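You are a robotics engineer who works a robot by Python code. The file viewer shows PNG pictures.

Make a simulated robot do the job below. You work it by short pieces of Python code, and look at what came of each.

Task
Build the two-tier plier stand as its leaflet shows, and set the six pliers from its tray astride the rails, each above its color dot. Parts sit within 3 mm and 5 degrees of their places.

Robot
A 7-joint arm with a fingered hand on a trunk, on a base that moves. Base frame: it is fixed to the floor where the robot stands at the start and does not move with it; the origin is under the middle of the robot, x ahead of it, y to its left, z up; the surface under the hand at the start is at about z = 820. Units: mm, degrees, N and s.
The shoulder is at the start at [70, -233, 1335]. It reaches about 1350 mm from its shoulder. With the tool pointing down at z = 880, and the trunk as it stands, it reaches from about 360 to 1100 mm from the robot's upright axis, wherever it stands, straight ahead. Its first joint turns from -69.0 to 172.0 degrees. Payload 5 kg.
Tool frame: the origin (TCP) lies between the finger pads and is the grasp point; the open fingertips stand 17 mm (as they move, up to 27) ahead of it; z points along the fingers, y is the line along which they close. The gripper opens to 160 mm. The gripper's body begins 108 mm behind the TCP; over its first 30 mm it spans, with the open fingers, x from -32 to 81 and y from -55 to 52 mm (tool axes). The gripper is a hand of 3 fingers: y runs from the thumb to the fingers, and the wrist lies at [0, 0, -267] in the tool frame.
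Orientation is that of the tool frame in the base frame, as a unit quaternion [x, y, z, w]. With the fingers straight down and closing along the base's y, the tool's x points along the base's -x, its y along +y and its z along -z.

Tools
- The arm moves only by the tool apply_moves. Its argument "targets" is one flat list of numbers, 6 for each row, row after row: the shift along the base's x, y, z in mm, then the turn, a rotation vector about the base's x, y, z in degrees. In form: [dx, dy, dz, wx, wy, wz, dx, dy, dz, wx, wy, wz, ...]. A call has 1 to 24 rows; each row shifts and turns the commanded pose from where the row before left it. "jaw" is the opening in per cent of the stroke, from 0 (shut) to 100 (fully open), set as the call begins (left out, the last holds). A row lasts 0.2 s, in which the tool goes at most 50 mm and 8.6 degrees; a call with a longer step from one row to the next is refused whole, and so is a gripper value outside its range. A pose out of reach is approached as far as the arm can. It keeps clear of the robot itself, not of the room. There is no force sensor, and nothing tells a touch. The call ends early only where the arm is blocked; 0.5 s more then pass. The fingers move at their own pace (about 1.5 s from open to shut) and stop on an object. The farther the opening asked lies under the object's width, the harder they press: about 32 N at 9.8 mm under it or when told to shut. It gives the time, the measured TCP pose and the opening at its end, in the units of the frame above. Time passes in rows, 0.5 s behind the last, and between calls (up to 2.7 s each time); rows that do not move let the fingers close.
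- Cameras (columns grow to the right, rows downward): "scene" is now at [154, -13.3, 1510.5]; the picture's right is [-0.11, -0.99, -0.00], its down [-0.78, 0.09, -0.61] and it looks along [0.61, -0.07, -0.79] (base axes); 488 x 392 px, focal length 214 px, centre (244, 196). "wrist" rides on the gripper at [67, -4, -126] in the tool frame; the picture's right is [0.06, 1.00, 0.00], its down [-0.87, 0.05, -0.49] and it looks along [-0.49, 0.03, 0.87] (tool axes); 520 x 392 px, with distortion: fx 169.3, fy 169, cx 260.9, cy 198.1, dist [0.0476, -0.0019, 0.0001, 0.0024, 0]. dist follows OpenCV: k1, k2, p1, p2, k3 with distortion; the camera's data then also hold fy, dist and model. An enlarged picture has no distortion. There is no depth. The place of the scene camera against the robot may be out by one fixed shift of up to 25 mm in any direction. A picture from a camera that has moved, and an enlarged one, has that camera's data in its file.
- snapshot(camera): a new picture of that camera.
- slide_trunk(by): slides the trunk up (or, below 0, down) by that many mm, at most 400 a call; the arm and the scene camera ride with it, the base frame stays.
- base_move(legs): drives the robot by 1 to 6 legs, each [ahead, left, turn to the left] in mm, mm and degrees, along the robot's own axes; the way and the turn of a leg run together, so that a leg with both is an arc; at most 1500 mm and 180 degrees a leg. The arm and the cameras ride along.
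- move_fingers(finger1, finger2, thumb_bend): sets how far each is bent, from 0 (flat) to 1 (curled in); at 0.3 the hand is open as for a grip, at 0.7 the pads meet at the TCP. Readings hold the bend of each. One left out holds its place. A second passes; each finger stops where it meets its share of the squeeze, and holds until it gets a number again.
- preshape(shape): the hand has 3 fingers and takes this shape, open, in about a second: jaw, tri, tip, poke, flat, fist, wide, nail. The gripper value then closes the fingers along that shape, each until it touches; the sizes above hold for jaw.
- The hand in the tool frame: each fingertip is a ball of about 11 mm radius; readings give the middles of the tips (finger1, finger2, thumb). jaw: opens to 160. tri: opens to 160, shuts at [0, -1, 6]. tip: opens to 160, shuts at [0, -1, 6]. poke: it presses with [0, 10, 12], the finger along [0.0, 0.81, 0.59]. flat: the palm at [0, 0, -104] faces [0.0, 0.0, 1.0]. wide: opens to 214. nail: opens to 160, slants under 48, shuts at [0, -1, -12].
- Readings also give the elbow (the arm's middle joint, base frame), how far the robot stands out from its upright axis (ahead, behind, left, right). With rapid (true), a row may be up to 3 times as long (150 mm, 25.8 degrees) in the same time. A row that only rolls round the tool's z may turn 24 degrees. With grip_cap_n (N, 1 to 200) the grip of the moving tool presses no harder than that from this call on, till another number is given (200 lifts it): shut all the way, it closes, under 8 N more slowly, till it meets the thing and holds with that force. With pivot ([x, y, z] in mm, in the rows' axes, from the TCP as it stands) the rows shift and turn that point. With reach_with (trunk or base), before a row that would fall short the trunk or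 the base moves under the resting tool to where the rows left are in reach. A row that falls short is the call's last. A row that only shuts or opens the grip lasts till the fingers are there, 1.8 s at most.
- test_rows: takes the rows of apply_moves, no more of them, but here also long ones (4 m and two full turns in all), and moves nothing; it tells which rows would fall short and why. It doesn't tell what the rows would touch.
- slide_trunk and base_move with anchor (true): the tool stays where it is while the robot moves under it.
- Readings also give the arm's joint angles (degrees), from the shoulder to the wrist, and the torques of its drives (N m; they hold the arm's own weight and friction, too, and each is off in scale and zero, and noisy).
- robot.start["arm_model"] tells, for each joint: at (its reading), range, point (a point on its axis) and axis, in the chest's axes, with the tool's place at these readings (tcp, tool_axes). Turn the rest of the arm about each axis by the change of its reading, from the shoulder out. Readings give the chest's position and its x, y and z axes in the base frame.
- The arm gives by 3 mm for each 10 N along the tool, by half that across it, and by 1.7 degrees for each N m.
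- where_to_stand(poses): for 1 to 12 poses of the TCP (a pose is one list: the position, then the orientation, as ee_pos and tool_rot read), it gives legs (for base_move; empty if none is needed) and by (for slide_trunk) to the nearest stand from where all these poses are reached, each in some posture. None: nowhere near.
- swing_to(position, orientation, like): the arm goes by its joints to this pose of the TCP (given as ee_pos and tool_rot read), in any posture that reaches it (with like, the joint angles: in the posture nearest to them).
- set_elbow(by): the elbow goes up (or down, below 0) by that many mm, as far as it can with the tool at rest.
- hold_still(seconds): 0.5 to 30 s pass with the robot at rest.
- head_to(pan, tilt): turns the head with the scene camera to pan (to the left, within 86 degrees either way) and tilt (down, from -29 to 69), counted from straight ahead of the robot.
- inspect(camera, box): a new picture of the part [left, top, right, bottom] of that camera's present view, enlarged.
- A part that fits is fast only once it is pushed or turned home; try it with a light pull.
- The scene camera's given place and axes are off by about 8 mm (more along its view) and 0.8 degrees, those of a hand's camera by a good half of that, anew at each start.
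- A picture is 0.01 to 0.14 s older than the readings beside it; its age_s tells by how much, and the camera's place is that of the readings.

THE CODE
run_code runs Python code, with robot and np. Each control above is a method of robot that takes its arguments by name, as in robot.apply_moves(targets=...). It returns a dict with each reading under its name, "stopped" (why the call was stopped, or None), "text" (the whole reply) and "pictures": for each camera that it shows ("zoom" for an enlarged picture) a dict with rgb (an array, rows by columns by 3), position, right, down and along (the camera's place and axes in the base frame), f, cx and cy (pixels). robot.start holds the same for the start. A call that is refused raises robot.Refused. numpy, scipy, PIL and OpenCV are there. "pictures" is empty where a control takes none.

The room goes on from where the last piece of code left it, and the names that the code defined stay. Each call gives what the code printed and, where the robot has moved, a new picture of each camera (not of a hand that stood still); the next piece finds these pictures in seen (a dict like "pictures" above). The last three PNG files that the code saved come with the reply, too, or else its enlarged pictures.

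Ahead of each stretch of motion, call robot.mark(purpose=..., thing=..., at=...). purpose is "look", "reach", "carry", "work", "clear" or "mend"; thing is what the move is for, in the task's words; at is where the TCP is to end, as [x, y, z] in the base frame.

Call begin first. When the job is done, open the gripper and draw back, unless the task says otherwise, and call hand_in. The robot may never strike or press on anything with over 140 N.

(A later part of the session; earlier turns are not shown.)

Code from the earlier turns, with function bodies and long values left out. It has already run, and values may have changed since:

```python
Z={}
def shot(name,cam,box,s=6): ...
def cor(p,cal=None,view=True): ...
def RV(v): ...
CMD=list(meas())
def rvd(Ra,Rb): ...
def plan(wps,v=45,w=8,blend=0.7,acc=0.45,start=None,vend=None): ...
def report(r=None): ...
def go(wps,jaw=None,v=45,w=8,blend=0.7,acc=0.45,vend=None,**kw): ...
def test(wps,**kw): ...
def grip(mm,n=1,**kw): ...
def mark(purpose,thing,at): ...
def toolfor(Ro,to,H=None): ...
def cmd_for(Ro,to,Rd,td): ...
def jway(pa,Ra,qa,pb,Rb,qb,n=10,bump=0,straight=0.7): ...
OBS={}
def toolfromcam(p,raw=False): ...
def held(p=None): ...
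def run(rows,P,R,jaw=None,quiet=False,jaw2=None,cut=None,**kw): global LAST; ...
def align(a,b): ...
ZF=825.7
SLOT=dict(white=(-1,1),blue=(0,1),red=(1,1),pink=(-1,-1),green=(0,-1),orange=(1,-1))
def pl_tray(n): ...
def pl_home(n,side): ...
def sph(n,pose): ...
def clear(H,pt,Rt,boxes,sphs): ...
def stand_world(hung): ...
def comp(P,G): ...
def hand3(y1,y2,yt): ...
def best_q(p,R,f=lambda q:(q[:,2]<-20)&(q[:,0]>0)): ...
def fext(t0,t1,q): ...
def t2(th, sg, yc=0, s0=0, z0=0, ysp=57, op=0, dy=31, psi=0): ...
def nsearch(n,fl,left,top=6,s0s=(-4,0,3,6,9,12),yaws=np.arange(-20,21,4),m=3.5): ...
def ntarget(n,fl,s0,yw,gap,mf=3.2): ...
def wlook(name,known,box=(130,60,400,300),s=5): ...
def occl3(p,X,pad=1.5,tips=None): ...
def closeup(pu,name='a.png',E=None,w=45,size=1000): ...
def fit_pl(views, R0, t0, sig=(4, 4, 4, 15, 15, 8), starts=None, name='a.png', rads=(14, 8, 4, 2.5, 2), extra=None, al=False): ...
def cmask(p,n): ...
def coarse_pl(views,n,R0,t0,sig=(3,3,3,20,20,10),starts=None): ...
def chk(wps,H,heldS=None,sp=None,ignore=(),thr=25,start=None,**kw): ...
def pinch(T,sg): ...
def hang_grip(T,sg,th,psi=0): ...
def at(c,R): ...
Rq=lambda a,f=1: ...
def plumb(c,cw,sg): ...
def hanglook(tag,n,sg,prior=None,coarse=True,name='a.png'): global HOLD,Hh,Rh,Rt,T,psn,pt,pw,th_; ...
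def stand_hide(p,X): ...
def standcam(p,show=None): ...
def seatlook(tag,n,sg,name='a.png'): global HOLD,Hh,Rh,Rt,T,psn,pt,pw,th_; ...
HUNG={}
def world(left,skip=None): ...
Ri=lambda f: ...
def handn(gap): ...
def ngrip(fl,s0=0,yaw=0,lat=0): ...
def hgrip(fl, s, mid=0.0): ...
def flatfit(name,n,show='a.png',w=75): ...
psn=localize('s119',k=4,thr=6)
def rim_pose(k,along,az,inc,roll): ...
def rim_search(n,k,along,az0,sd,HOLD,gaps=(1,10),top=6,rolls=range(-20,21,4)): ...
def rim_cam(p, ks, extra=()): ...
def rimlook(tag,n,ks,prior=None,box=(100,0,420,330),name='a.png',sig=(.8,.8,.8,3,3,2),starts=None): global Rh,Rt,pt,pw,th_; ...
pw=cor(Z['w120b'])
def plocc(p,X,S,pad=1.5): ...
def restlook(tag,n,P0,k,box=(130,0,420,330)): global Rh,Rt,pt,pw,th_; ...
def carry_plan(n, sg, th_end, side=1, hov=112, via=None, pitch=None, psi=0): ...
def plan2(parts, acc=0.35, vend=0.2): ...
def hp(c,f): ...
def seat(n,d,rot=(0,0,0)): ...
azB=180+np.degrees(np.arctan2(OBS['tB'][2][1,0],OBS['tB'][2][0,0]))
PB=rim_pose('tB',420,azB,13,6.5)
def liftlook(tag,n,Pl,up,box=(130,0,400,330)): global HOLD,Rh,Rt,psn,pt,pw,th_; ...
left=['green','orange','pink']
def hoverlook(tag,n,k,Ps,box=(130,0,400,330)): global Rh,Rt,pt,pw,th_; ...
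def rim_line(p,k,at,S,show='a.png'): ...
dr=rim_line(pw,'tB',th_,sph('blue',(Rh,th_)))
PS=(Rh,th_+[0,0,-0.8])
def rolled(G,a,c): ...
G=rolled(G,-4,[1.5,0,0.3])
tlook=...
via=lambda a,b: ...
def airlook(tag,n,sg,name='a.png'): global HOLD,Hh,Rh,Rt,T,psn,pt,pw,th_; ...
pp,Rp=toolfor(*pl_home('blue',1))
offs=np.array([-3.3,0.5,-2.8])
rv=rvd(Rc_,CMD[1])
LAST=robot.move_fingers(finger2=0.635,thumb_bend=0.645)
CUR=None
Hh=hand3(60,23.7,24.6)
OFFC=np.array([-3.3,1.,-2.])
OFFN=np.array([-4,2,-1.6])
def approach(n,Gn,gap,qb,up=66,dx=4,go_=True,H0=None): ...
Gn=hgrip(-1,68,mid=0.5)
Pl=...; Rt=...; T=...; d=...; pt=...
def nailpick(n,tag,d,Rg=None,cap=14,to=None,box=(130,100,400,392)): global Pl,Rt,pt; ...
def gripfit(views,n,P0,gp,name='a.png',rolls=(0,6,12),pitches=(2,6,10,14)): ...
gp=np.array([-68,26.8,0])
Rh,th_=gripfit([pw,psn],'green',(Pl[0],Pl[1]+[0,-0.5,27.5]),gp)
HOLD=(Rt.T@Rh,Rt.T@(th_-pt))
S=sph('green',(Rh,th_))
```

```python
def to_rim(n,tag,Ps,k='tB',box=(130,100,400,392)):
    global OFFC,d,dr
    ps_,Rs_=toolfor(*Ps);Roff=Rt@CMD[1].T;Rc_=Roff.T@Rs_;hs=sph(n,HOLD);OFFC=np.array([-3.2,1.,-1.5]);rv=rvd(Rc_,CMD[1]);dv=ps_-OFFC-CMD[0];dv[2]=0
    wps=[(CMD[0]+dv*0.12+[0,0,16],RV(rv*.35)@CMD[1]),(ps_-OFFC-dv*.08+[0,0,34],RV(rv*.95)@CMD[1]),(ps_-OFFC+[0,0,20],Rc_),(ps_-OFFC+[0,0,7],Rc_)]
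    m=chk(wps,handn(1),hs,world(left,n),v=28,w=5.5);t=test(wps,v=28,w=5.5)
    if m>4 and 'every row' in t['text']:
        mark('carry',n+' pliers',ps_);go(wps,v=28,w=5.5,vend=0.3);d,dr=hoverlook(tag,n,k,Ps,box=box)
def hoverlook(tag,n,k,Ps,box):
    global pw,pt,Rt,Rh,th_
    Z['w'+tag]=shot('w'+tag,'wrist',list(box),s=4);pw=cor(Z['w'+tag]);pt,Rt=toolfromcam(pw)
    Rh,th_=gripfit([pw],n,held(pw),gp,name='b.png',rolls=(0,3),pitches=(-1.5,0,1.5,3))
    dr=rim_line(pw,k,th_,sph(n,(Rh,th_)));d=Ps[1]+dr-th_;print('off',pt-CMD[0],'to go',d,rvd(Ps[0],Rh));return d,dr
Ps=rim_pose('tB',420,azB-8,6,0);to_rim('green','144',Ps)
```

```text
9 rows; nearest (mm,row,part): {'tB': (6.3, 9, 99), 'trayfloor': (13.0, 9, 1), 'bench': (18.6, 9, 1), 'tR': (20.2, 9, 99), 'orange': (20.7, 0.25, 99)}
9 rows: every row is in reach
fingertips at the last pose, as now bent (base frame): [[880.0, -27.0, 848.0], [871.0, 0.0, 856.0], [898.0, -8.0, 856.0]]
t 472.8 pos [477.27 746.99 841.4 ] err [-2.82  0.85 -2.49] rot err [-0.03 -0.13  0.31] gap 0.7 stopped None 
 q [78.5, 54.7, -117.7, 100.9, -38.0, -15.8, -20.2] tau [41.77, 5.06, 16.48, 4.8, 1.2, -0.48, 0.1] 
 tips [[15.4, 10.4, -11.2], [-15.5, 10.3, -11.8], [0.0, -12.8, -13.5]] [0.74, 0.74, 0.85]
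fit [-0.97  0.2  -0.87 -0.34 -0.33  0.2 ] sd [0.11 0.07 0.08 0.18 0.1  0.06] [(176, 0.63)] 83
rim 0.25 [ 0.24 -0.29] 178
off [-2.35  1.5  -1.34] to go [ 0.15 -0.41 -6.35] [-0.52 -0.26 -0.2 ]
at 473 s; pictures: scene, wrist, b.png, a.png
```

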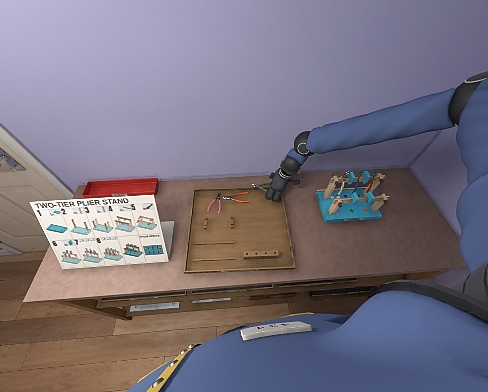

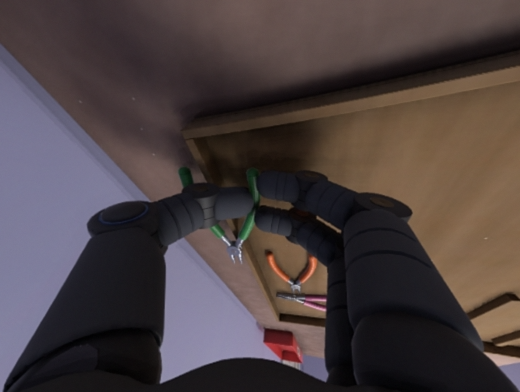

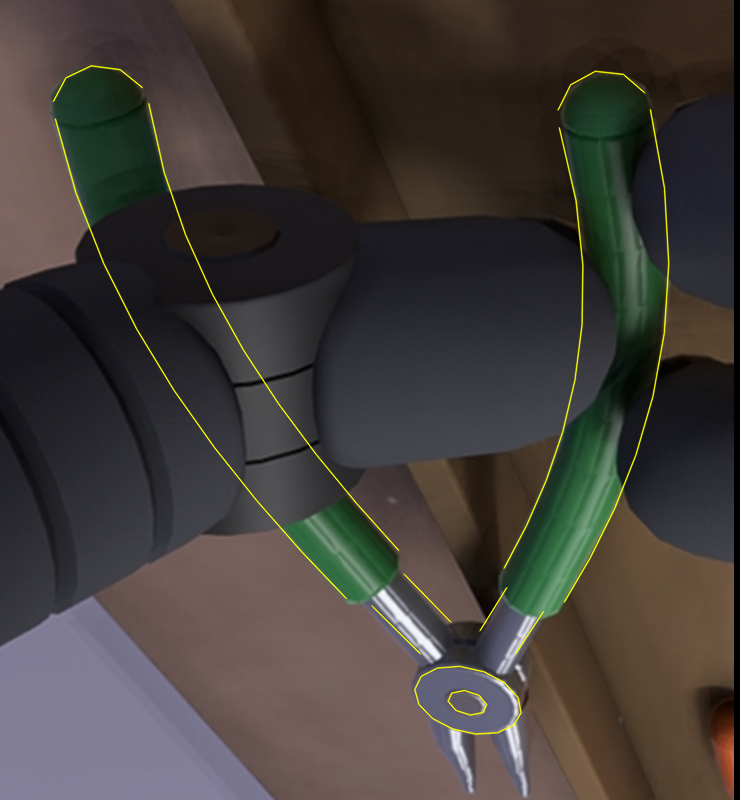

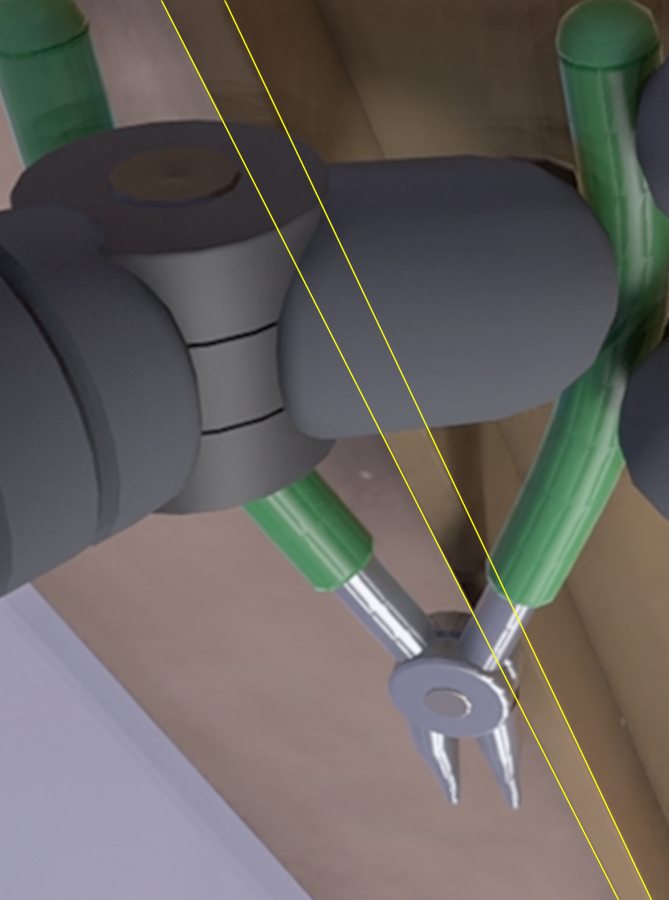

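```python
seat('green',np.array([0,-0.4,-6.2]))
mark('clear','green pliers',CMD[0]+[0,0,35]);grip(11)
def restlook(tag,n,P0,box=(130,100,400,392)):
    global pw,psn,pt,Rt,Rh,th_
    Z['w'+tag]=shot('w'+tag,'wrist',list(box),s=4);pw=cor(Z['w'+tag]);pt,Rt=toolfromcam(pw)
    Rh,th_=fit_pl([pw],*P0,sig=(2,2,1,3,2,5),starts=[np.array([a,b,0,0,0,y]) for a,b in((0,0),(3,0),(0,2),(0,-2)) for y in(-4,0,4)],rads=(14,8,4,2.5,2),name='a.png')
    S=sph(n,(Rh,th_));print('pivot',th_,'az',np.degrees(np.arctan2(Rh[1,0],Rh[0,0])),'inc',np.degrees(np.arcsin(Rh[2,0])),'roll',np.degrees(np.arcsin(Rh[2,1])),'tips',(S[:,2]-S[:,3])[[34,61]],'off',pt-CMD[0])
P0=rim_pose('tB',421,azB-8,14,7);restlook('145','green',(P0[0],P0[1]+dr+[0,0,1.5]))
```

```text
t 473.8 pos [475.74 746.06 835.  ] err [-4.35  0.32 -2.69] rot err [ 0.08 -0.09  0.3 ] gap 0.3 stopped None 
 q [78.0, 54.5, -117.7, 100.5, -37.5, -15.9, -20.4] tau [38.95, 6.31, 16.27, 3.0, 1.24, -0.21, -0.01] 
 tips [[15.4, 10.4, -11.2], [-15.5, 10.3, -11.8], [0.0, -12.8, -13.5]] [0.74, 0.74, 0.85]
dF [ 0.59 -1.    3.82]
t 474.9 pos [475.83 746.01 835.  ] err [-4.27  0.26 -2.69] rot err [0.05 0.02 0.4 ] gap 9.9 stopped None 
 q [78.0, 54.5, -117.7, 100.5, -37.5, -16.0, -20.5] tau [42.81, 4.54, 16.38, 2.0, 1.35, -0.17, 0.08] 
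 tips [[15.0, 16.8, -10.9], [-14.8, 16.1, -12.0], [0.2, -17.5, -12.2]] [0.72, 0.72, 0.58]
fit [-1.78 -1.09 -0.37  0.13  1.11 -0.04] sd [0.15 0.08 0.11 0.21 0.11 0.07] [(216, 0.47)] 115
pivot [414.45 782.15 847.64] az 171.4459693004172 inc 12.894154115078447 roll 6.930135295567528 tips [820.16 826.51] off [-3.17  1.14 -2.41]
at 475 s; pictures: scene, wrist, a.png
```

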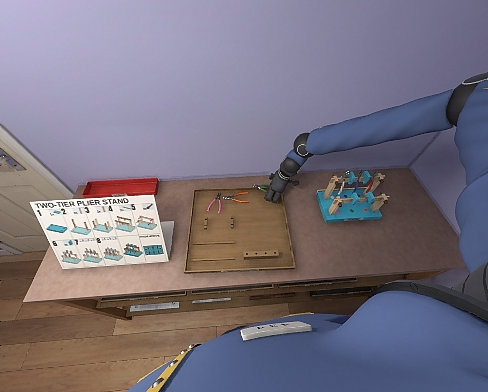

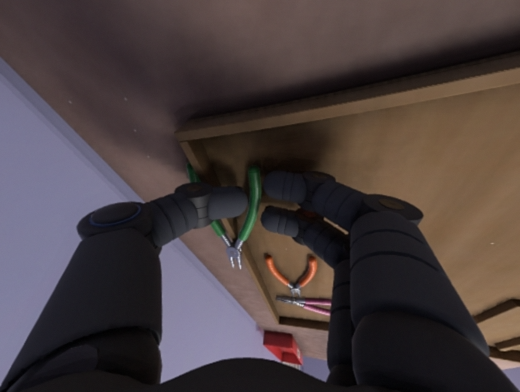

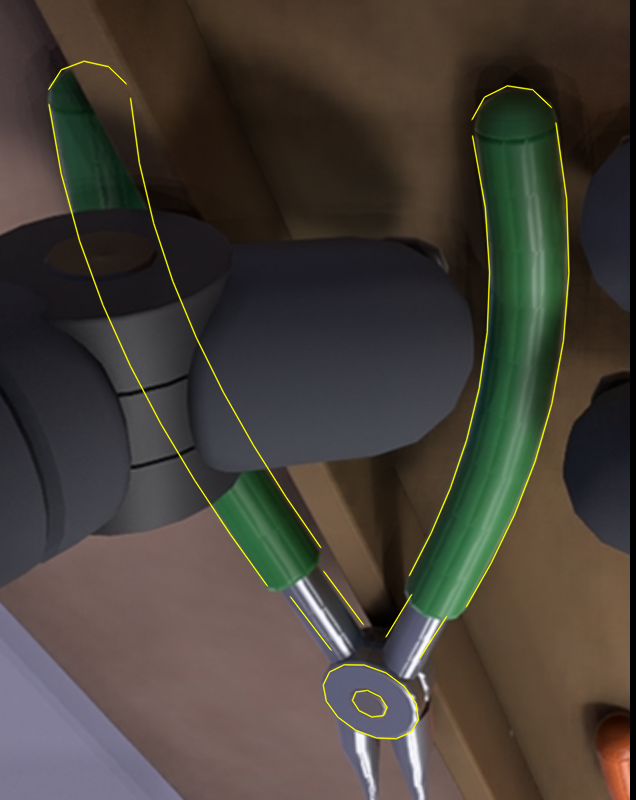

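```python
def to_pinch(n,tag,gap,psi=4,roll=-4,th=36,up=44):
    global G,PS,d,OFFC
    PS=(Rh,th_.copy());OFFC=np.array([-4,0.7,-2.5]);ys=gap/2+11
    G,H=t2(th,1,op=8,z0=0.3,s0=1.5,ysp=ys,dy=29.5,psi=psi);G=rolled(G,roll,[1.5,0,0.3]);pk,Rk=comp(PS,G)
    sp=world(left,n);print(best_q(pk,Rk),list(clear(H,pk,Rk,OBS,sp).items())[:4]);sp[n]=sph(n,PS);pre=pk-OFFC+[0,0,25]
    wps=[(CMD[0]+[0,0,up],CMD[1]),(pre+(CMD[0]-pre)*[.2,.2,0]+[0,0,9],RV(rvd(Rk,CMD[1])*0.8)@CMD[1]),(pre,Rk)]
    m1=chk(wps[1:],hand3(ys,ys,ys),None,sp,start=wps[0],thr=40);m2=chk(wps[:1],handn(LAST['finger_gap']),None,sp);t=test(wps+[(pk-OFFC,Rk)]);rows,P,R=plan(wps,vend=0.4)
    if m1>12 and m2>1.5 and 'every row' in t['text']:
        mark('reach',n+' pliers',pk);run(rows,P,R,jaw2=gap/1.6,cut=2,grip_cap_n=14)
        global LAST2
        globals()['LAST']=robot.move_fingers(finger2=0.645,thumb_bend=0.645);report()
        d=tlook(tag,n,PS,G,sig=(1.5,1.5,.6,.7,.7,.7));return True
to_pinch('green','146',99)
```

```text
(10, [84, 22, -127, 74, -74, 1, -44]) [('trayfloor', (10.0, 42)), ('bench', (10.7, 43)), ('tB', (10.7, 3)), ('orange', (40.0, 2))]
9 rows; nearest (mm,row,part): {'trayfloor': (22.9, 0.25, 41), 'bench': (27.4, 9, 43), 'tB': (34.4, 0.25, 3), 'wall': (35.5, 9, 13), 'green': (36.1, 2.5, 3)}
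3 rows; nearest (mm,row,part): {'tB': (5.0, 0.25, 3), 'green': (6.9, 0.25, 1), 'trayfloor': (8.5, 0.25, 1), 'bench': (14.1, 0.25, 1)}
10 rows: every row is in reach
fingertips at the last pose, as now bent (base frame): [[889.0, 46.0, 875.0], [865.0, 62.0, 866.0], [896.0, 81.0, 865.0]]
t 477.8 pos [416.92 784.59 880.6 ] err [-4.57 -0.33 -2.62] rot err [-0.37  0.22  0.46] gap 99.0 stopped None 
 q [86.2, 22.8, -127.0, 77.4, -74.4, 1.2, -42.5] tau [57.61, 1.19, 12.58, -0.76, -1.35, -0.39, -0.01] 
 tips [[15.0, 60.2, 7.1], [-15.1, 59.7, 7.5], [-0.3, -61.2, 5.2]] [0.45, 0.45, 0.46]
t 479.1 pos [416.6  785.02 880.9 ] err [-4.89  0.11 -2.32] rot err [-0.27  0.12  0.34] gap 71.6 stopped None 
 q [86.2, 22.7, -127.0, 77.4, -74.4, 1.1, -42.4] tau [57.37, -0.36, 12.34, -1.78, -1.37, -0.24, 0.02] 
 tips [[15.0, 60.2, 7.1], [-15.3, 32.9, 7.5], [0.5, -25.4, 5.4]] [0.45, 0.58, 0.64]
fit [-1.01  1.98  0.49 -1.38 -1.48 -0.36] sd [0.05 0.08 0.28 0.21 0.18 0.05] [(294, 0.47)] 168
off [-5.    1.75 -3.95] pivot [413.44 784.13 848.13] to go [  0.21   0.68 -23.05] [ 1.57  1.12 -1.29] 
tips [[-34.9, 44.6, 48.7], [-3.2, 35.7, 24.7], [12.4, -22.5, 20.6]]
at 479 s; pictures: scene, wrist, a.png
```

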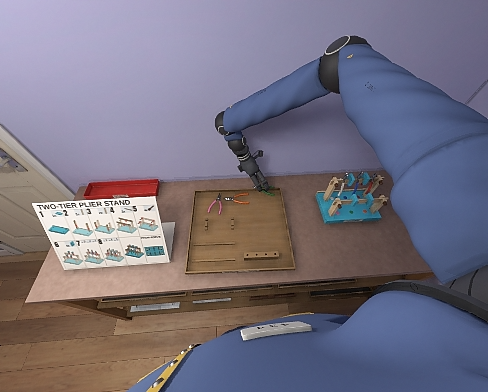

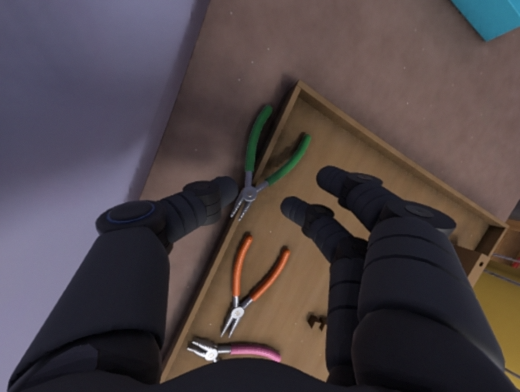

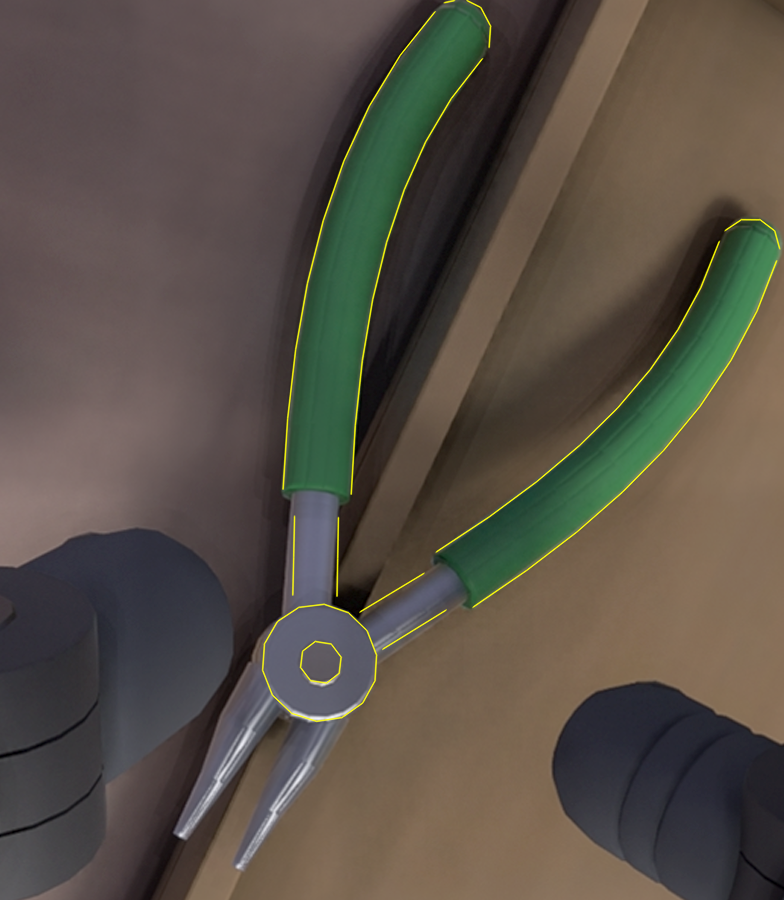

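```python
def do_pinch(n,tag,d,rot=(0,0,0)):
    global LAST
    tg=CMD[0]+d;Rg=RV(rot)@CMD[1];go([(tg+[0,0,9],Rg),(tg,Rg)],v=11,vend=0.3)
    e=tlook(tag,n,(Rh,th_),G,sig=(1.5,1.5,1,.7,.7,.7),name='b.png')
    if abs(e[2])<2 and np.hypot(e[0],e[1])<2:
        LAST=robot.move_fingers(finger2=0.72,thumb_bend=0.687);report();tlook(tag+'c',n,(Rh,th_),G,sig=(1.5,1.5,1,4,3,3));return True
do_pinch('green','147',d+[0,0,-0.6],(0,0,-1))
```

```text
t 480.4 pos [416.1  786.86 856.5 ] err [-5.6   1.27 -3.07] rot err [-0.1   0.09  0.52] gap 70.0 stopped None 
 q [84.2, 21.9, -127.1, 74.8, -73.4, 0.9, -42.6] tau [56.76, 0.13, 14.58, -1.17, -1.46, -0.29, 0.11] 
 tips [[15.0, 60.2, 7.1], [-15.0, 23.1, 6.6], [0.3, -24.1, 4.7]] [0.45, 0.64, 0.65]
fit [ 0.91 -0.52  1.69  0.   -0.23 -0.34] sd [0.05 0.1  0.29 0.15 0.18 0.06] [(282, 0.53)] 155
off [-4.34  1.71 -2.65] pivot [414.35 783.61 849.82] to go [ 0.3  -0.49  0.98] [ 1.58  1.28 -0.7 ] 
tips [[-40.1, 41.6, 25.6], [-4.1, 23.6, -0.0], [6.5, -24.9, -1.7]]
t 481.6 pos [416.07 787.   856.6 ] err [-5.63  1.41 -2.97] rot err [-0.04  0.16  0.64] gap 63.3 stopped None 
 q [84.3, 21.9, -127.1, 74.8, -73.4, 0.8, -42.6] tau [55.74, 1.55, 13.76, -2.75, -1.46, -0.13, 0.14] 
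 tips [[15.0, 60.2, 7.1], [-14.6, 12.2, 5.2], [-0.5, -16.8, 4.6]] [0.45, 0.69, 0.67]
fit [-1.33  1.71 -0.88 -0.75  0.65 -2.08] sd [0.06 0.08 0.27 0.13 0.17 0.05] [(268, 0.5)] 153
off [-4.4   1.82 -2.48] pivot [413.02 785.31 848.93] to go [-0.99  0.97 -0.02] [ 1.64  0.33 -2.85] 
tips [[-43.2, 41.1, 26.9], [-0.7, 15.5, 0.1], [3.5, -16.5, 0.9]]
at 482 s; pictures: scene, wrist, b.png, a.png
```

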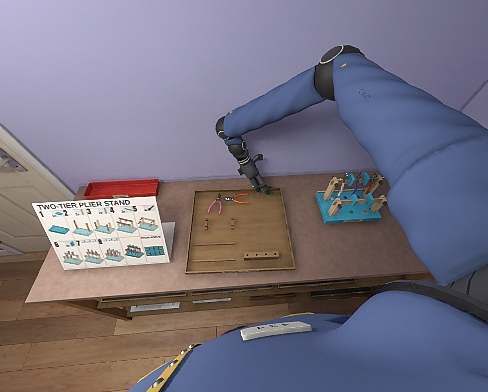

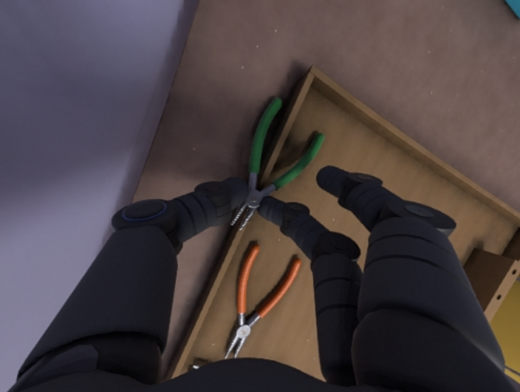

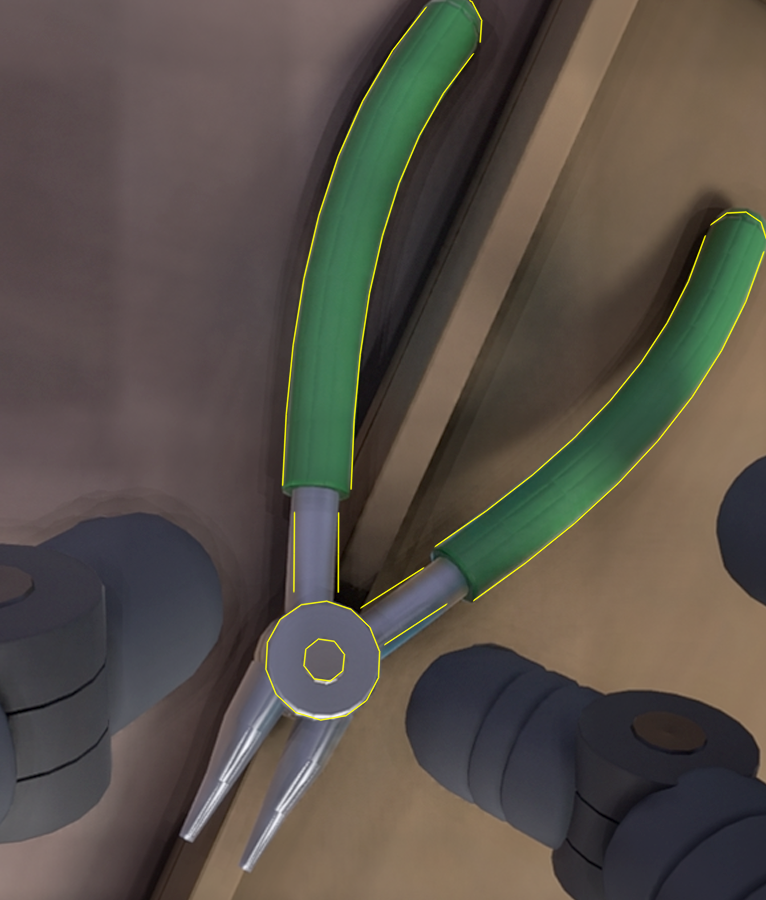

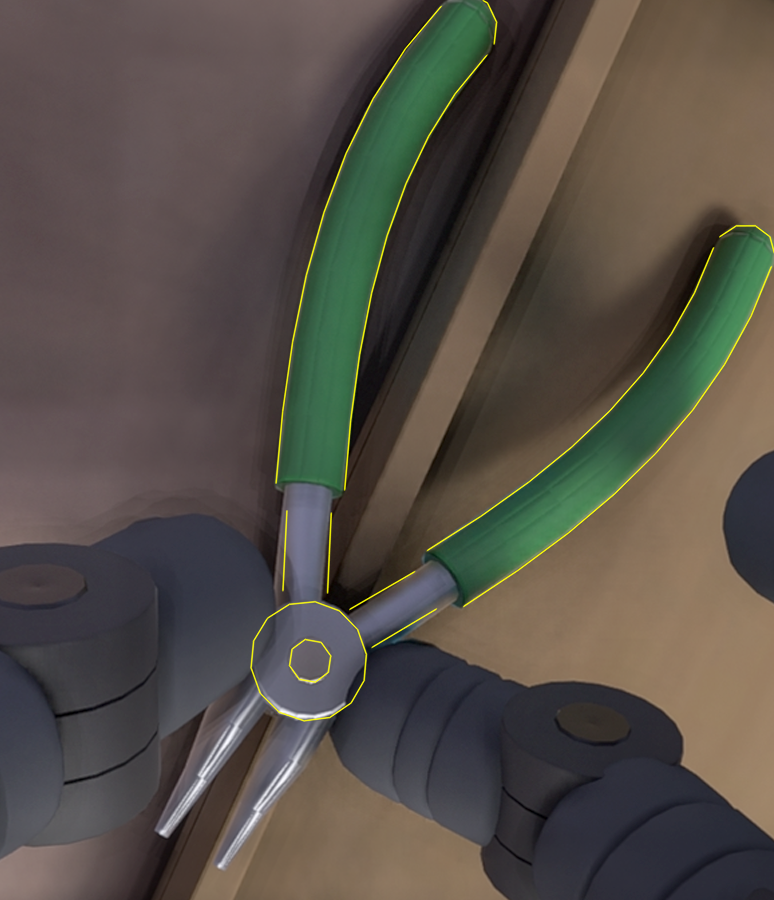

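```python
def arc_plan(sg,pitch):
    m_,ct=pinch(T,sg);c0=pt+Rt@m_;offc=pt-CMD[0];Roff=Rt@CMD[1].T;cw=Rt@ct
    hz=np.array([cw[0],cw[1],0]);hz/=np.linalg.norm(hz);a=Rh[:,0]*88.5;a=a-hz*(a@hz);L=np.linalg.norm(a);hdir=np.array([a[0],a[1],0]);hdir/=np.linalg.norm(hdir)
    lev=rvd(align(cw,hz),np.eye(3));hz=hz*np.sign(hz@np.cross(hdir,[0,0,1]));W=[]
    for inc,up,f in((35,0,.3),(55,0,.58),(72,5,.8),(82,22,.95),(88,55,1)):
        R=RV(hz*pitch*f)@RV(lev*f)@Rt;c=c0-a+L*(hdir*np.cos(np.radians(inc))+np.array([0,0,np.sin(np.radians(inc))]))+[0,0,up];W.append((c-R@m_-offc,Roff.T@R))
    return W
def raise_it(n,tag,pitch=38,cap=8):
    global pp,Rp
    W1=arc_plan(1,pitch);m=chk(W1,hand3(T[0,1],T[1,1],-T[2,1]),None,world(left,n),v=24,w=6,thr=40);t=test(W1,v=24,w=6)
    if m>2 and 'every row' in t['text']:
        mark('carry',n+' pliers',pl_home(n,1)[1]+[9,3,9]);go(W1,v=24,w=6,vend=0.35,grip_cap_n=cap);airlook(tag,n,1)
        pp,Rp=toolfor(*pl_home(n,1));print(pp,Rp[:,2],best_q(pp,Rp),best_q(pp+[0,0,105],Rp),list(clear(Hh,pp,Rp,*stand_world(list(HUNG))).items())[:3],rvd(Rp,Rt))
raise_it('green','148')
```

```text
10 rows; nearest (mm,row,part): {'tB': (2.9, 0.25, 2), 'trayfloor': (10.7, 0.25, 42), 'bench': (14.9, 0.25, 43), 'orange': (38.7, 0.25, 2)}
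10 rows: every row is in reach
fingertips at the last pose, as now bent (base frame): [[905.0, -67.0, 958.0], [910.0, -13.0, 972.0], [939.0, 2.0, 971.0]]
t 483.9 pos [501.49 782.92 975.4 ] err [-5.61  2.59 -1.07] rot err [ 0.29 -0.03  0.62] gap 64.0 stopped None 
 q [90.3, 57.4, -117.0, 98.0, -50.9, 4.7, -58.0] tau [42.11, -1.86, 20.69, 2.82, 0.94, 0.21, 0.01] 
 tips [[15.0, 60.2, 7.1], [-15.6, 11.8, 5.8], [-0.3, -18.6, 6.1]] [0.45, 0.7, 0.68]
localize s148 10 specks [ 0.83  2.79 -1.06] [ 0.01 -0.06  0.  ] med px 0.10
coarse [-0.72 -1.65 -2.51  1.43  4.75 -0.63] 13.9
fit [ 1.15  0.64  1.85 -0.56 -0.69 -0.44] sd [0.09 0.07 0.09 0.11 0.08 0.06] [(246, 0.81), (177, 0.33)] 230
pivot [492.44 782.32 968.2 ] off plumb (pitch, in-plane) 4.040007605058368 2.2072565018291828 
pinch [[2.4, 16.1, -0.5], [3.0, -17.9, -0.0]]
[851.57 612.99 970.75] [-0.33  0.03 -0.94] (35, [26, 93, -58, 101, -49, 14, -93]) (37, [3, 105, -36, 107, -43, 22, -86]) [('srail-1', (7.4, 2)), ('sdiv1-1', (9.7, 2)), ('blue', (14.1, 13))] [2.27 4.01 3.53]
at 484 s; pictures: scene, wrist, a.png
```

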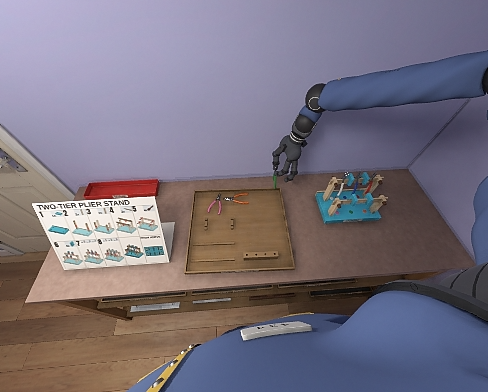

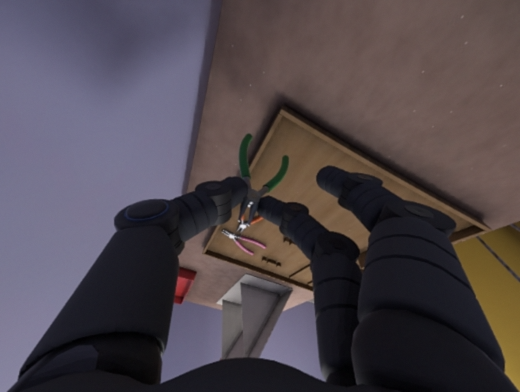

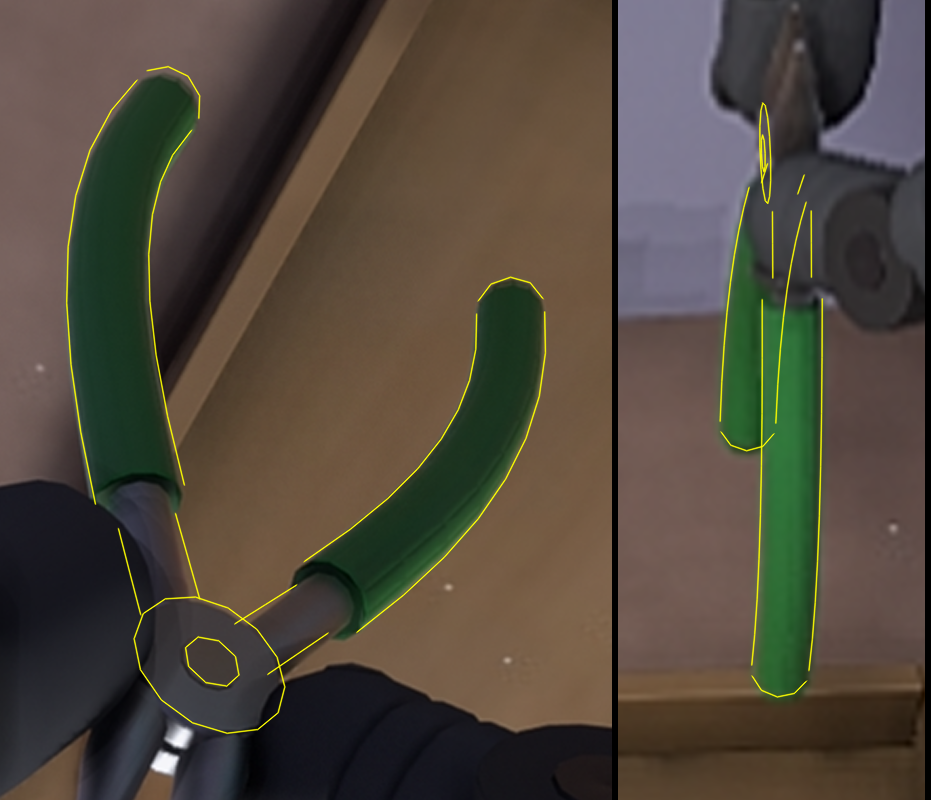

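```python
def to_hover(n,tag):
    global OFFC,offs,rv,CUR
    Roff=Rt@CMD[1].T;Rc_=Roff.T@Rp;hs=sph(n,HOLD);offs=np.array([-3.3,1.5,-2.2]);OFFC=offs
    b=pl_home(n,1)[1]+[0,0,104];rv=rvd(Rc_,CMD[1]);hi=b[2]+(20 if SLOT[n][0]>=0 else 8)
    if any(SLOT[m][1]<0 and SLOT[m][0]<SLOT[n][0] for m in HUNG):
        wps=[hp(th_+[50,-55,55],.3),hp([690,570,b[2]+8],.7),hp([b[0]-40,548,b[2]+10],1),hp(b+[0,-42,10],1),hp(b,1)]
    else: wps=[hp(th_+[55,-45,58],.3),hp([690,625,hi],.8),hp([b[0]-14,b[1],hi],1),hp(b,1)]
    m=chk(wps,Hh,hs,world(left,n),v=33,w=7,thr=40);t=test(wps,v=33,w=7)
    if m>12 and 'every row' in t['text']:
        mark('carry',n+' pliers',pp);go(wps,v=33,w=7,acc=0.35,vend=0.25,grip_cap_n=14);CUR=n;hanglook(tag,n,1)
left=['orange','pink'];to_hover('green','149')
```

```text
16 rows; nearest (mm,row,part): {'spin2': (16.7, 11, 99), 'sdiv-1-1': (21.7, 14.5, 99), 'sdiv1-1': (23.9, 16, 99), 'srail-1': (28.9, 16, 99), 'post-11': (30.0, 11, 99), 'sdiv-11': (32.0, 13.25, 99), 'h_blue': (33.1, 16, 99), 'h_white': (35.9, 12.5, 99), 'tB': (37.9, 0.25, 99)}
16 rows: every row is in reach
fingertips at the last pose, as now bent (base frame): [[950.0, -452.0, 1054.0], [951.0, -398.0, 1071.0], [979.0, -380.0, 1072.0]]
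t 487.8 pos [ 850.46  612.61 1074.8 ] err [-4.42  1.18 -2.14] rot err [ 0.01 -0.06  0.04] gap 66.8 stopped None 
 q [98.8, 97.8, -109.7, 106.7, -70.9, 12.4, -92.0] tau [13.61, -7.83, 18.03, 2.09, 0.69, 0.56, 0.0] 
 tips [[15.0, 60.2, 7.1], [-15.1, 7.9, 5.0], [0.1, -20.1, 6.6]] [0.45, 0.71, 0.67]
localize s149 11 specks [ 0.9   2.7  -0.42] [ 0.01 -0.04  0.  ] med px 0.12
coarse [-1.9   1.03 -1.03  1.85 -0.76 -2.19] 20.8
fit [-0.75  1.08  0.34 -0.98  1.34 -0.78] sd [0.08 0.07 0.06 0.11 0.07 0.06] [(269, 0.58), (284, 0.42)] 328
off [-5.07  1.47 -0.56] pivot [ 837.34  613.74 1070.18] to home [   4.42   -2.06 -104.95] [ 3.36  0.63 -0.39] 
pinch [[3.6, 14.8, 1.0], [4.2, -17.1, 2.5]]
at 488 s; pictures: scene, wrist, a.png
```

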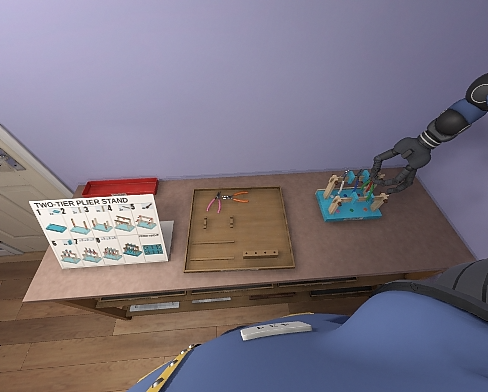

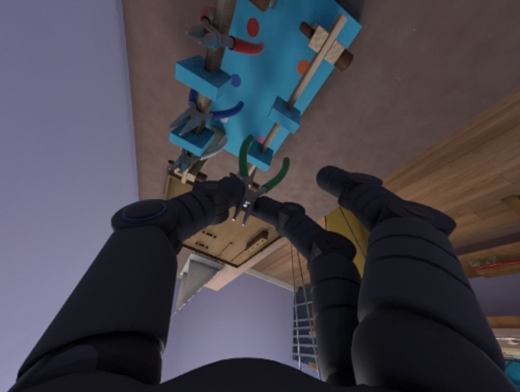

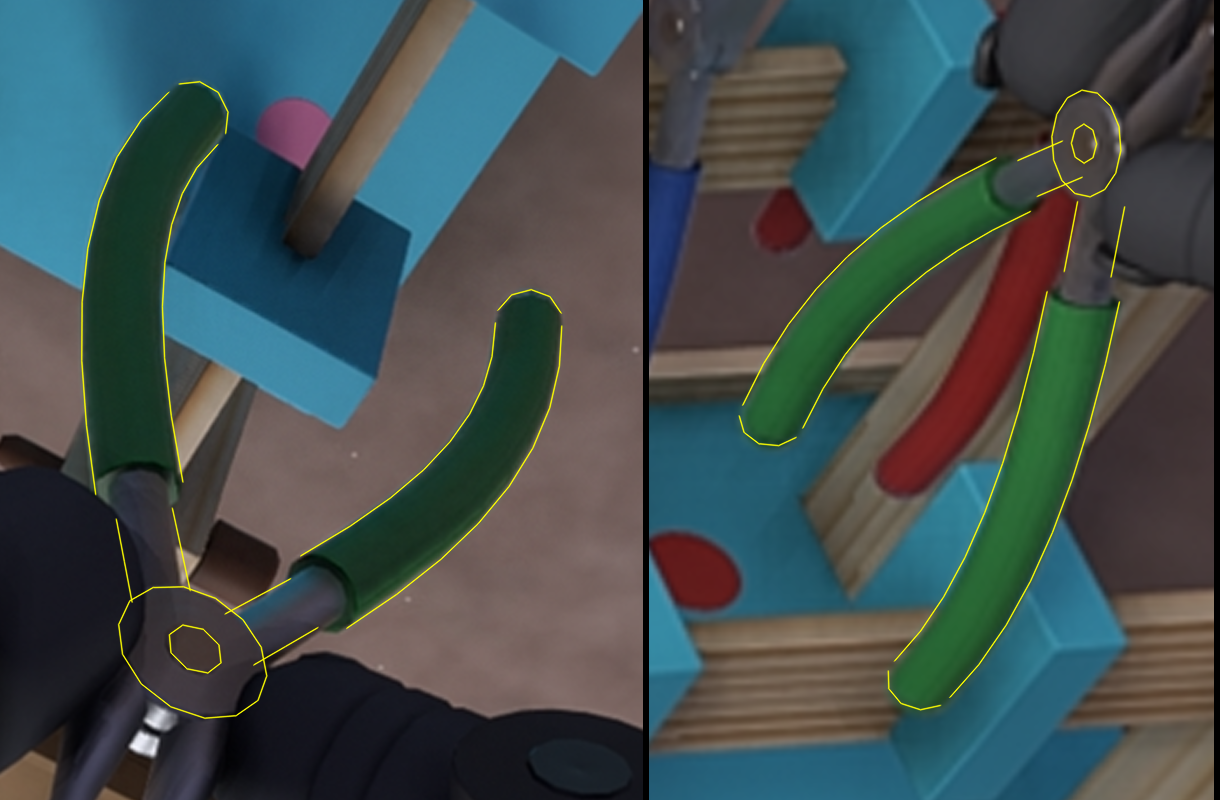

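```python
def lower(n,tag,bias=(0.5,0,0)):
    global OFFC
    Rd,td=pl_home(n,1);tg,Rg=cmd_for(Rh,th_+np.array(bias),Rd,td+[0,0,7.5]);OFFC=pt-CMD[0];wps=[(tg+[0,0,66],Rg),(tg,Rg)]
    m=chk(wps,Hh,None,world(left,n),v=22)
    if m>3: go(wps,v=22,w=4,vend=0.25);seatlook(tag,n,1)
lower('green','150')
```

```text
7 rows; nearest (mm,row,part): {'srail-1': (9.7, 7, 42), 'sdiv1-1': (11.5, 7, 2), 'sdiv-1-1': (17.1, 7, 2), 'h_blue': (21.0, 7, 13), 'sdiv11': (23.9, 7, 13)}
t 489.9 pos [854.78 608.38 977.8 ] err [-4.08 -0.49 -1.35] rot err [ 0.19 -0.11  0.25] gap 66.8 stopped None 
 q [91.3, 96.6, -116.6, 104.6, -53.6, 10.0, -94.6] tau [11.45, -1.77, 18.74, 3.78, 1.12, 0.5, 0.09] 
 tips [[15.0, 60.2, 7.1], [-15.1, 7.9, 5.0], [0.1, -20.1, 6.6]] [0.45, 0.71, 0.67]
standcam wrist (np.float64(298.7138773978999), array([ 0.38,  0.57, -1.49, -0.09,  0.1 , -0.07]), 400, np.float64(0.21352659139365268))
localize s150 6 specks [ 0.96  2.43 -0.53] [ 0.01 -0.06  0.01] med px 0.12
standcam scene (np.float64(1474.4751966275708), array([ 0.57, -0.62, -0.19, -0.02,  0.02,  0.05]), 1900, np.float64(0.252659667244366))
fit [-0.64 -0.28 -0.5  -0.7   0.01  0.12] sd [0.11 0.08 0.1  0.19 0.09 0.08] [(132, 0.52), (179, 0.34)] 192
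off [-3.65  1.27 -1.05] pivot [842.03 611.12 971.59] to home [-0.27  0.57 -6.35] [-0.33  0.11  0.48] 
pinch [[4.1, 14.5, 1.8], [4.7, -17.4, 2.9]]
at 490 s; pictures: scene, wrist, a.png
```

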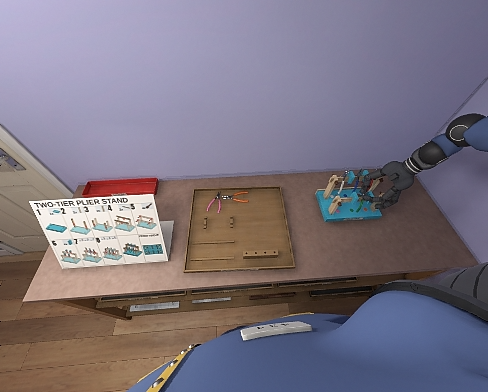

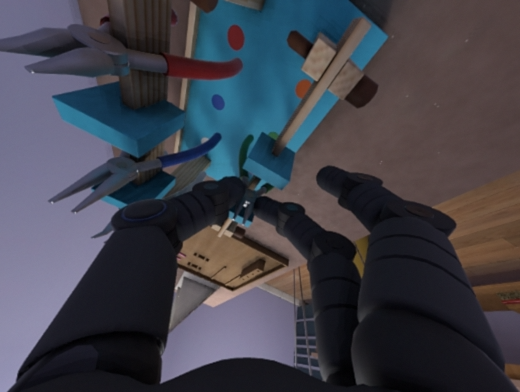

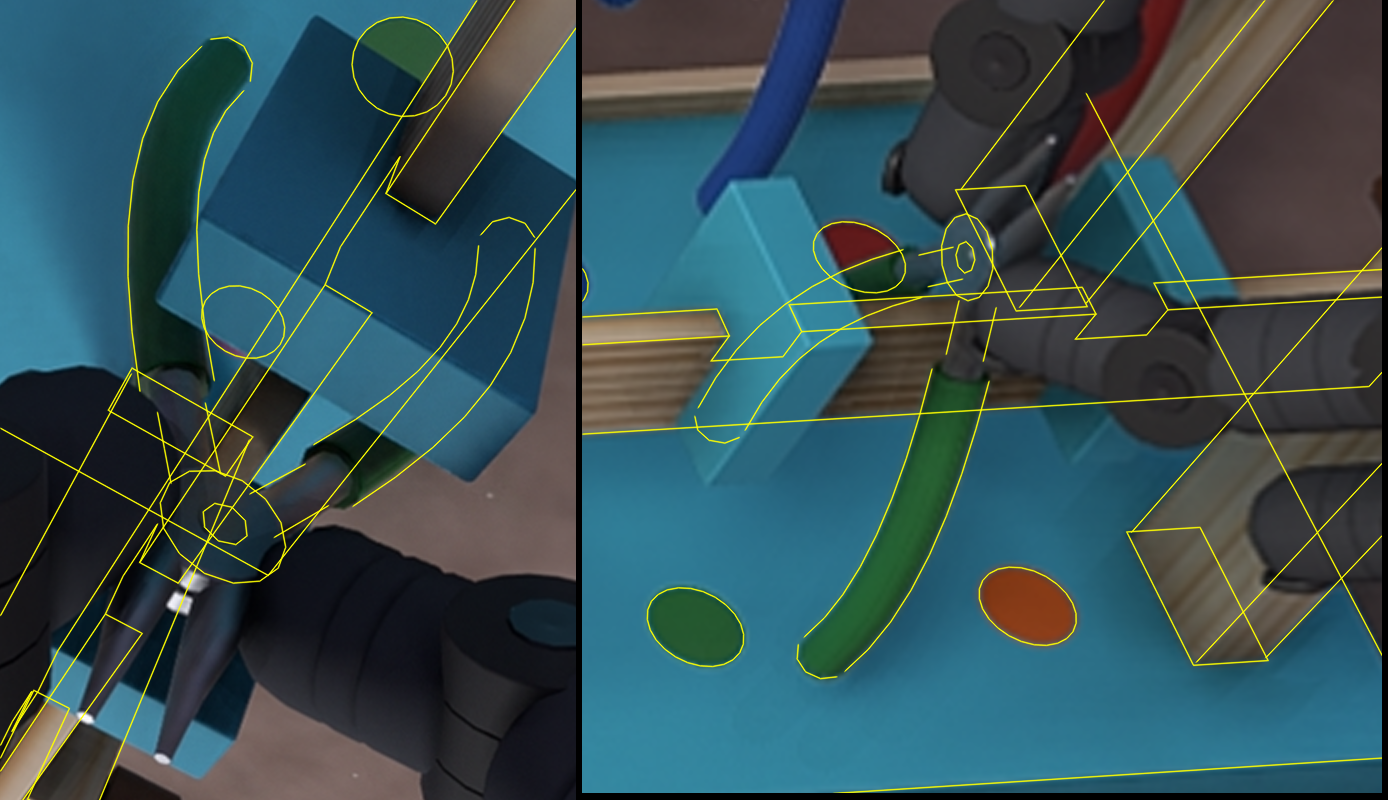

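```python
import inspect as _ins
seat('green',np.array([-0.1,0.4,-6.7]))
```

```text
t 491.1 pos [853.17 610.33 970.3 ] err [-5.6   1.06 -2.15] rot err [ 0.19 -0.11  0.25] gap 66.8 stopped None 
 q [90.7, 96.2, -117.1, 104.2, -52.6, 10.0, -94.7] tau [12.93, -0.63, 17.94, 2.23, 0.88, 0.58, -0.05] 
 tips [[15.0, 60.2, 7.1], [-15.1, 7.9, 5.0], [0.1, -20.1, 6.6]] [0.45, 0.71, 0.67]
dF [-1.32  0.69 -1.27]
at 491 s; pictures: scene, wrist
```

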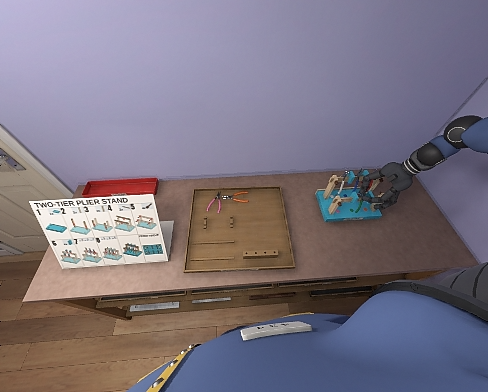

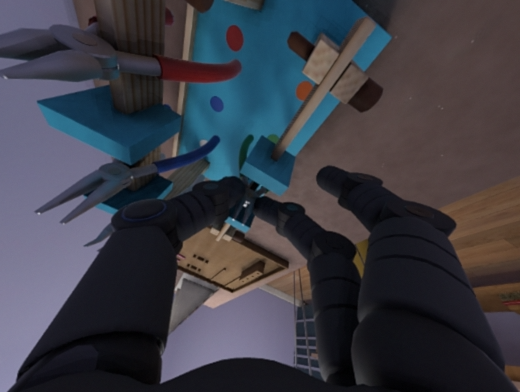

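```python
seatlook('151','green',1)
```

```text
standcam wrist (np.float64(311.823693279215), array([-0.64,  1.25,  0.48, -0.38, -0.26,  0.02]), 467, np.float64(0.3216337569681483))
localize s151 6 specks [ 0.98  2.33 -0.48] [ 0.01 -0.06  0.01] med px 0.11
standcam scene (np.float64(1329.5280654777885), array([ 1.04,  2.25,  0.91, -0.19,  0.03,  0.04]), 1725, np.float64(0.26371290677014936))
fit [-0.39 -0.15 -0.42  0.11  0.03  0.13] sd [0.12 0.1  0.11 0.19 0.1  0.09] [(108, 0.58), (156, 0.34)] 168
off [-3.33  1.26 -1.07] pivot [841.84 611.41 964.52] to home [-0.08  0.28  0.72] [-0.78 -0.15  0.42] 
pinch [[4.6, 14.3, 2.2], [5.1, -17.5, 3.4]]
at 491 s; pictures: a.png
```

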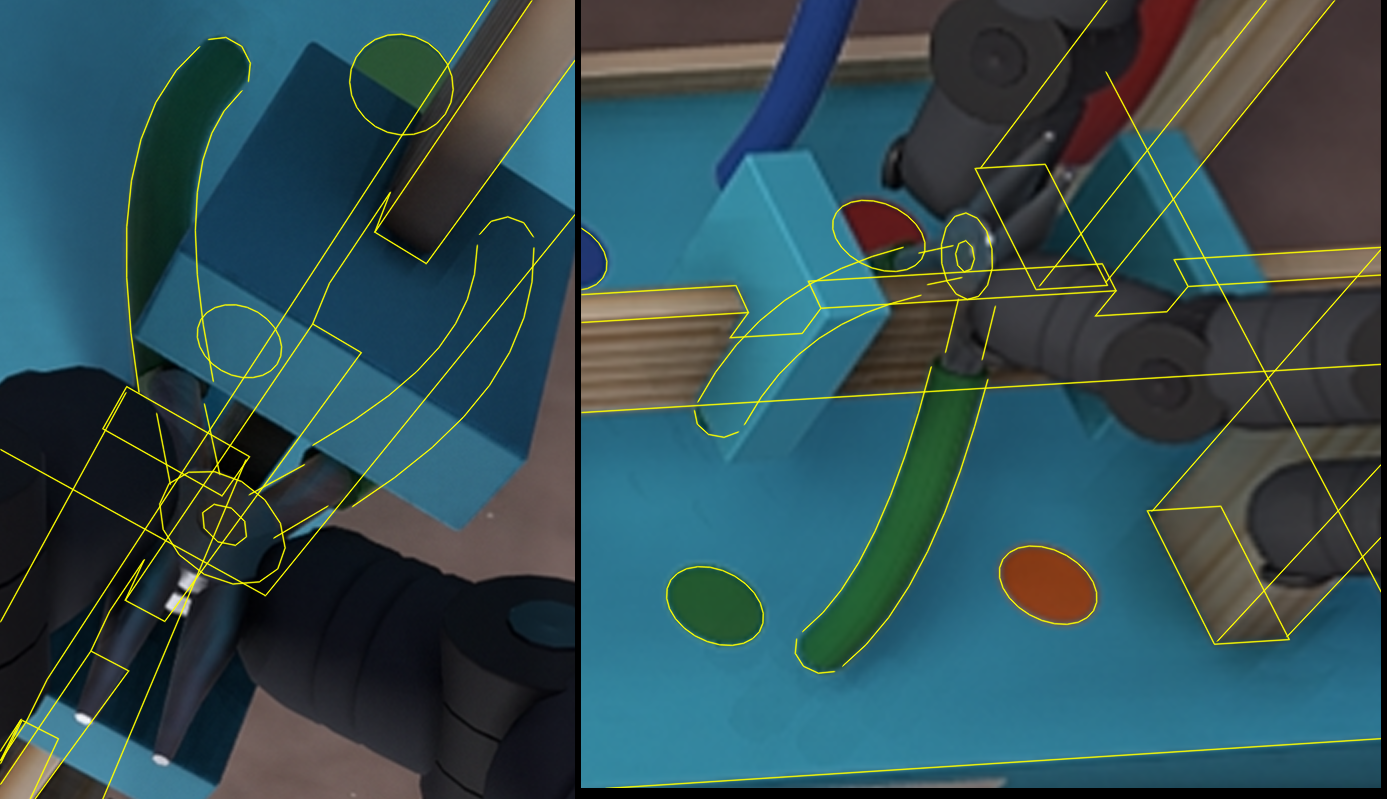

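```python
mark('clear','green pliers',CMD[0]+[5,0,60])
LAST=robot.move_fingers(finger2=0.64,thumb_bend=0.625);report()
HUNG['green']=(Rh,th_);CUR=None;seatlook('152','green',1);HUNG['green']=(Rh,th_);print(T)
```

```text
t 492.1 pos [853.3  610.36 970.5 ] err [-5.46  1.1  -1.95] rot err [ 0.19 -0.11  0.25] gap 75.0 stopped None 
 q [90.7, 96.2, -117.1, 104.2, -52.6, 10.0, -94.7] tau [14.04, -1.42, 18.09, 2.02, 0.87, 0.23, -0.27] 
 tips [[15.0, 60.2, 7.1], [-15.4, 22.1, 6.1], [-0.1, -29.2, 4.4]] [0.45, 0.65, 0.62]
standcam wrist (np.float64(353.8820054905609), array([ 0.75,  0.1 , -0.48, -0.15,  0.14, -0.07]), 530, np.float64(0.28417182342775604))
localize s152 6 specks [ 0.91  2.42 -0.53] [ 0.01 -0.06  0.01] med px 0.10
standcam scene (np.float64(1450.970673603226), array([ 0.72,  0.22, -0.02, -0.06,  0.03,  0.04]), 1829, np.float64(0.23681105781877482))
fit [-0.27  0.29  0.04  0.19  0.66 -1.44] sd [0.1  0.07 0.11 0.19 0.09 0.07] [(123, 0.48), (182, 0.33)] 189
off [-3.96  1.87 -0.48] pivot [841.57 611.7  964.56] to home [ 0.19 -0.01  0.68] [0.66 0.53 0.23] 
pinch [[0.4, 26.8, 6.9], [10.2, -25.5, 0.1]]
[[ 15.   60.2   7.1]
 [-15.4  22.1   6.1]
 [ -0.1 -29.2   4.4]]
at 492 s; pictures: scene, wrist, a.png
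```

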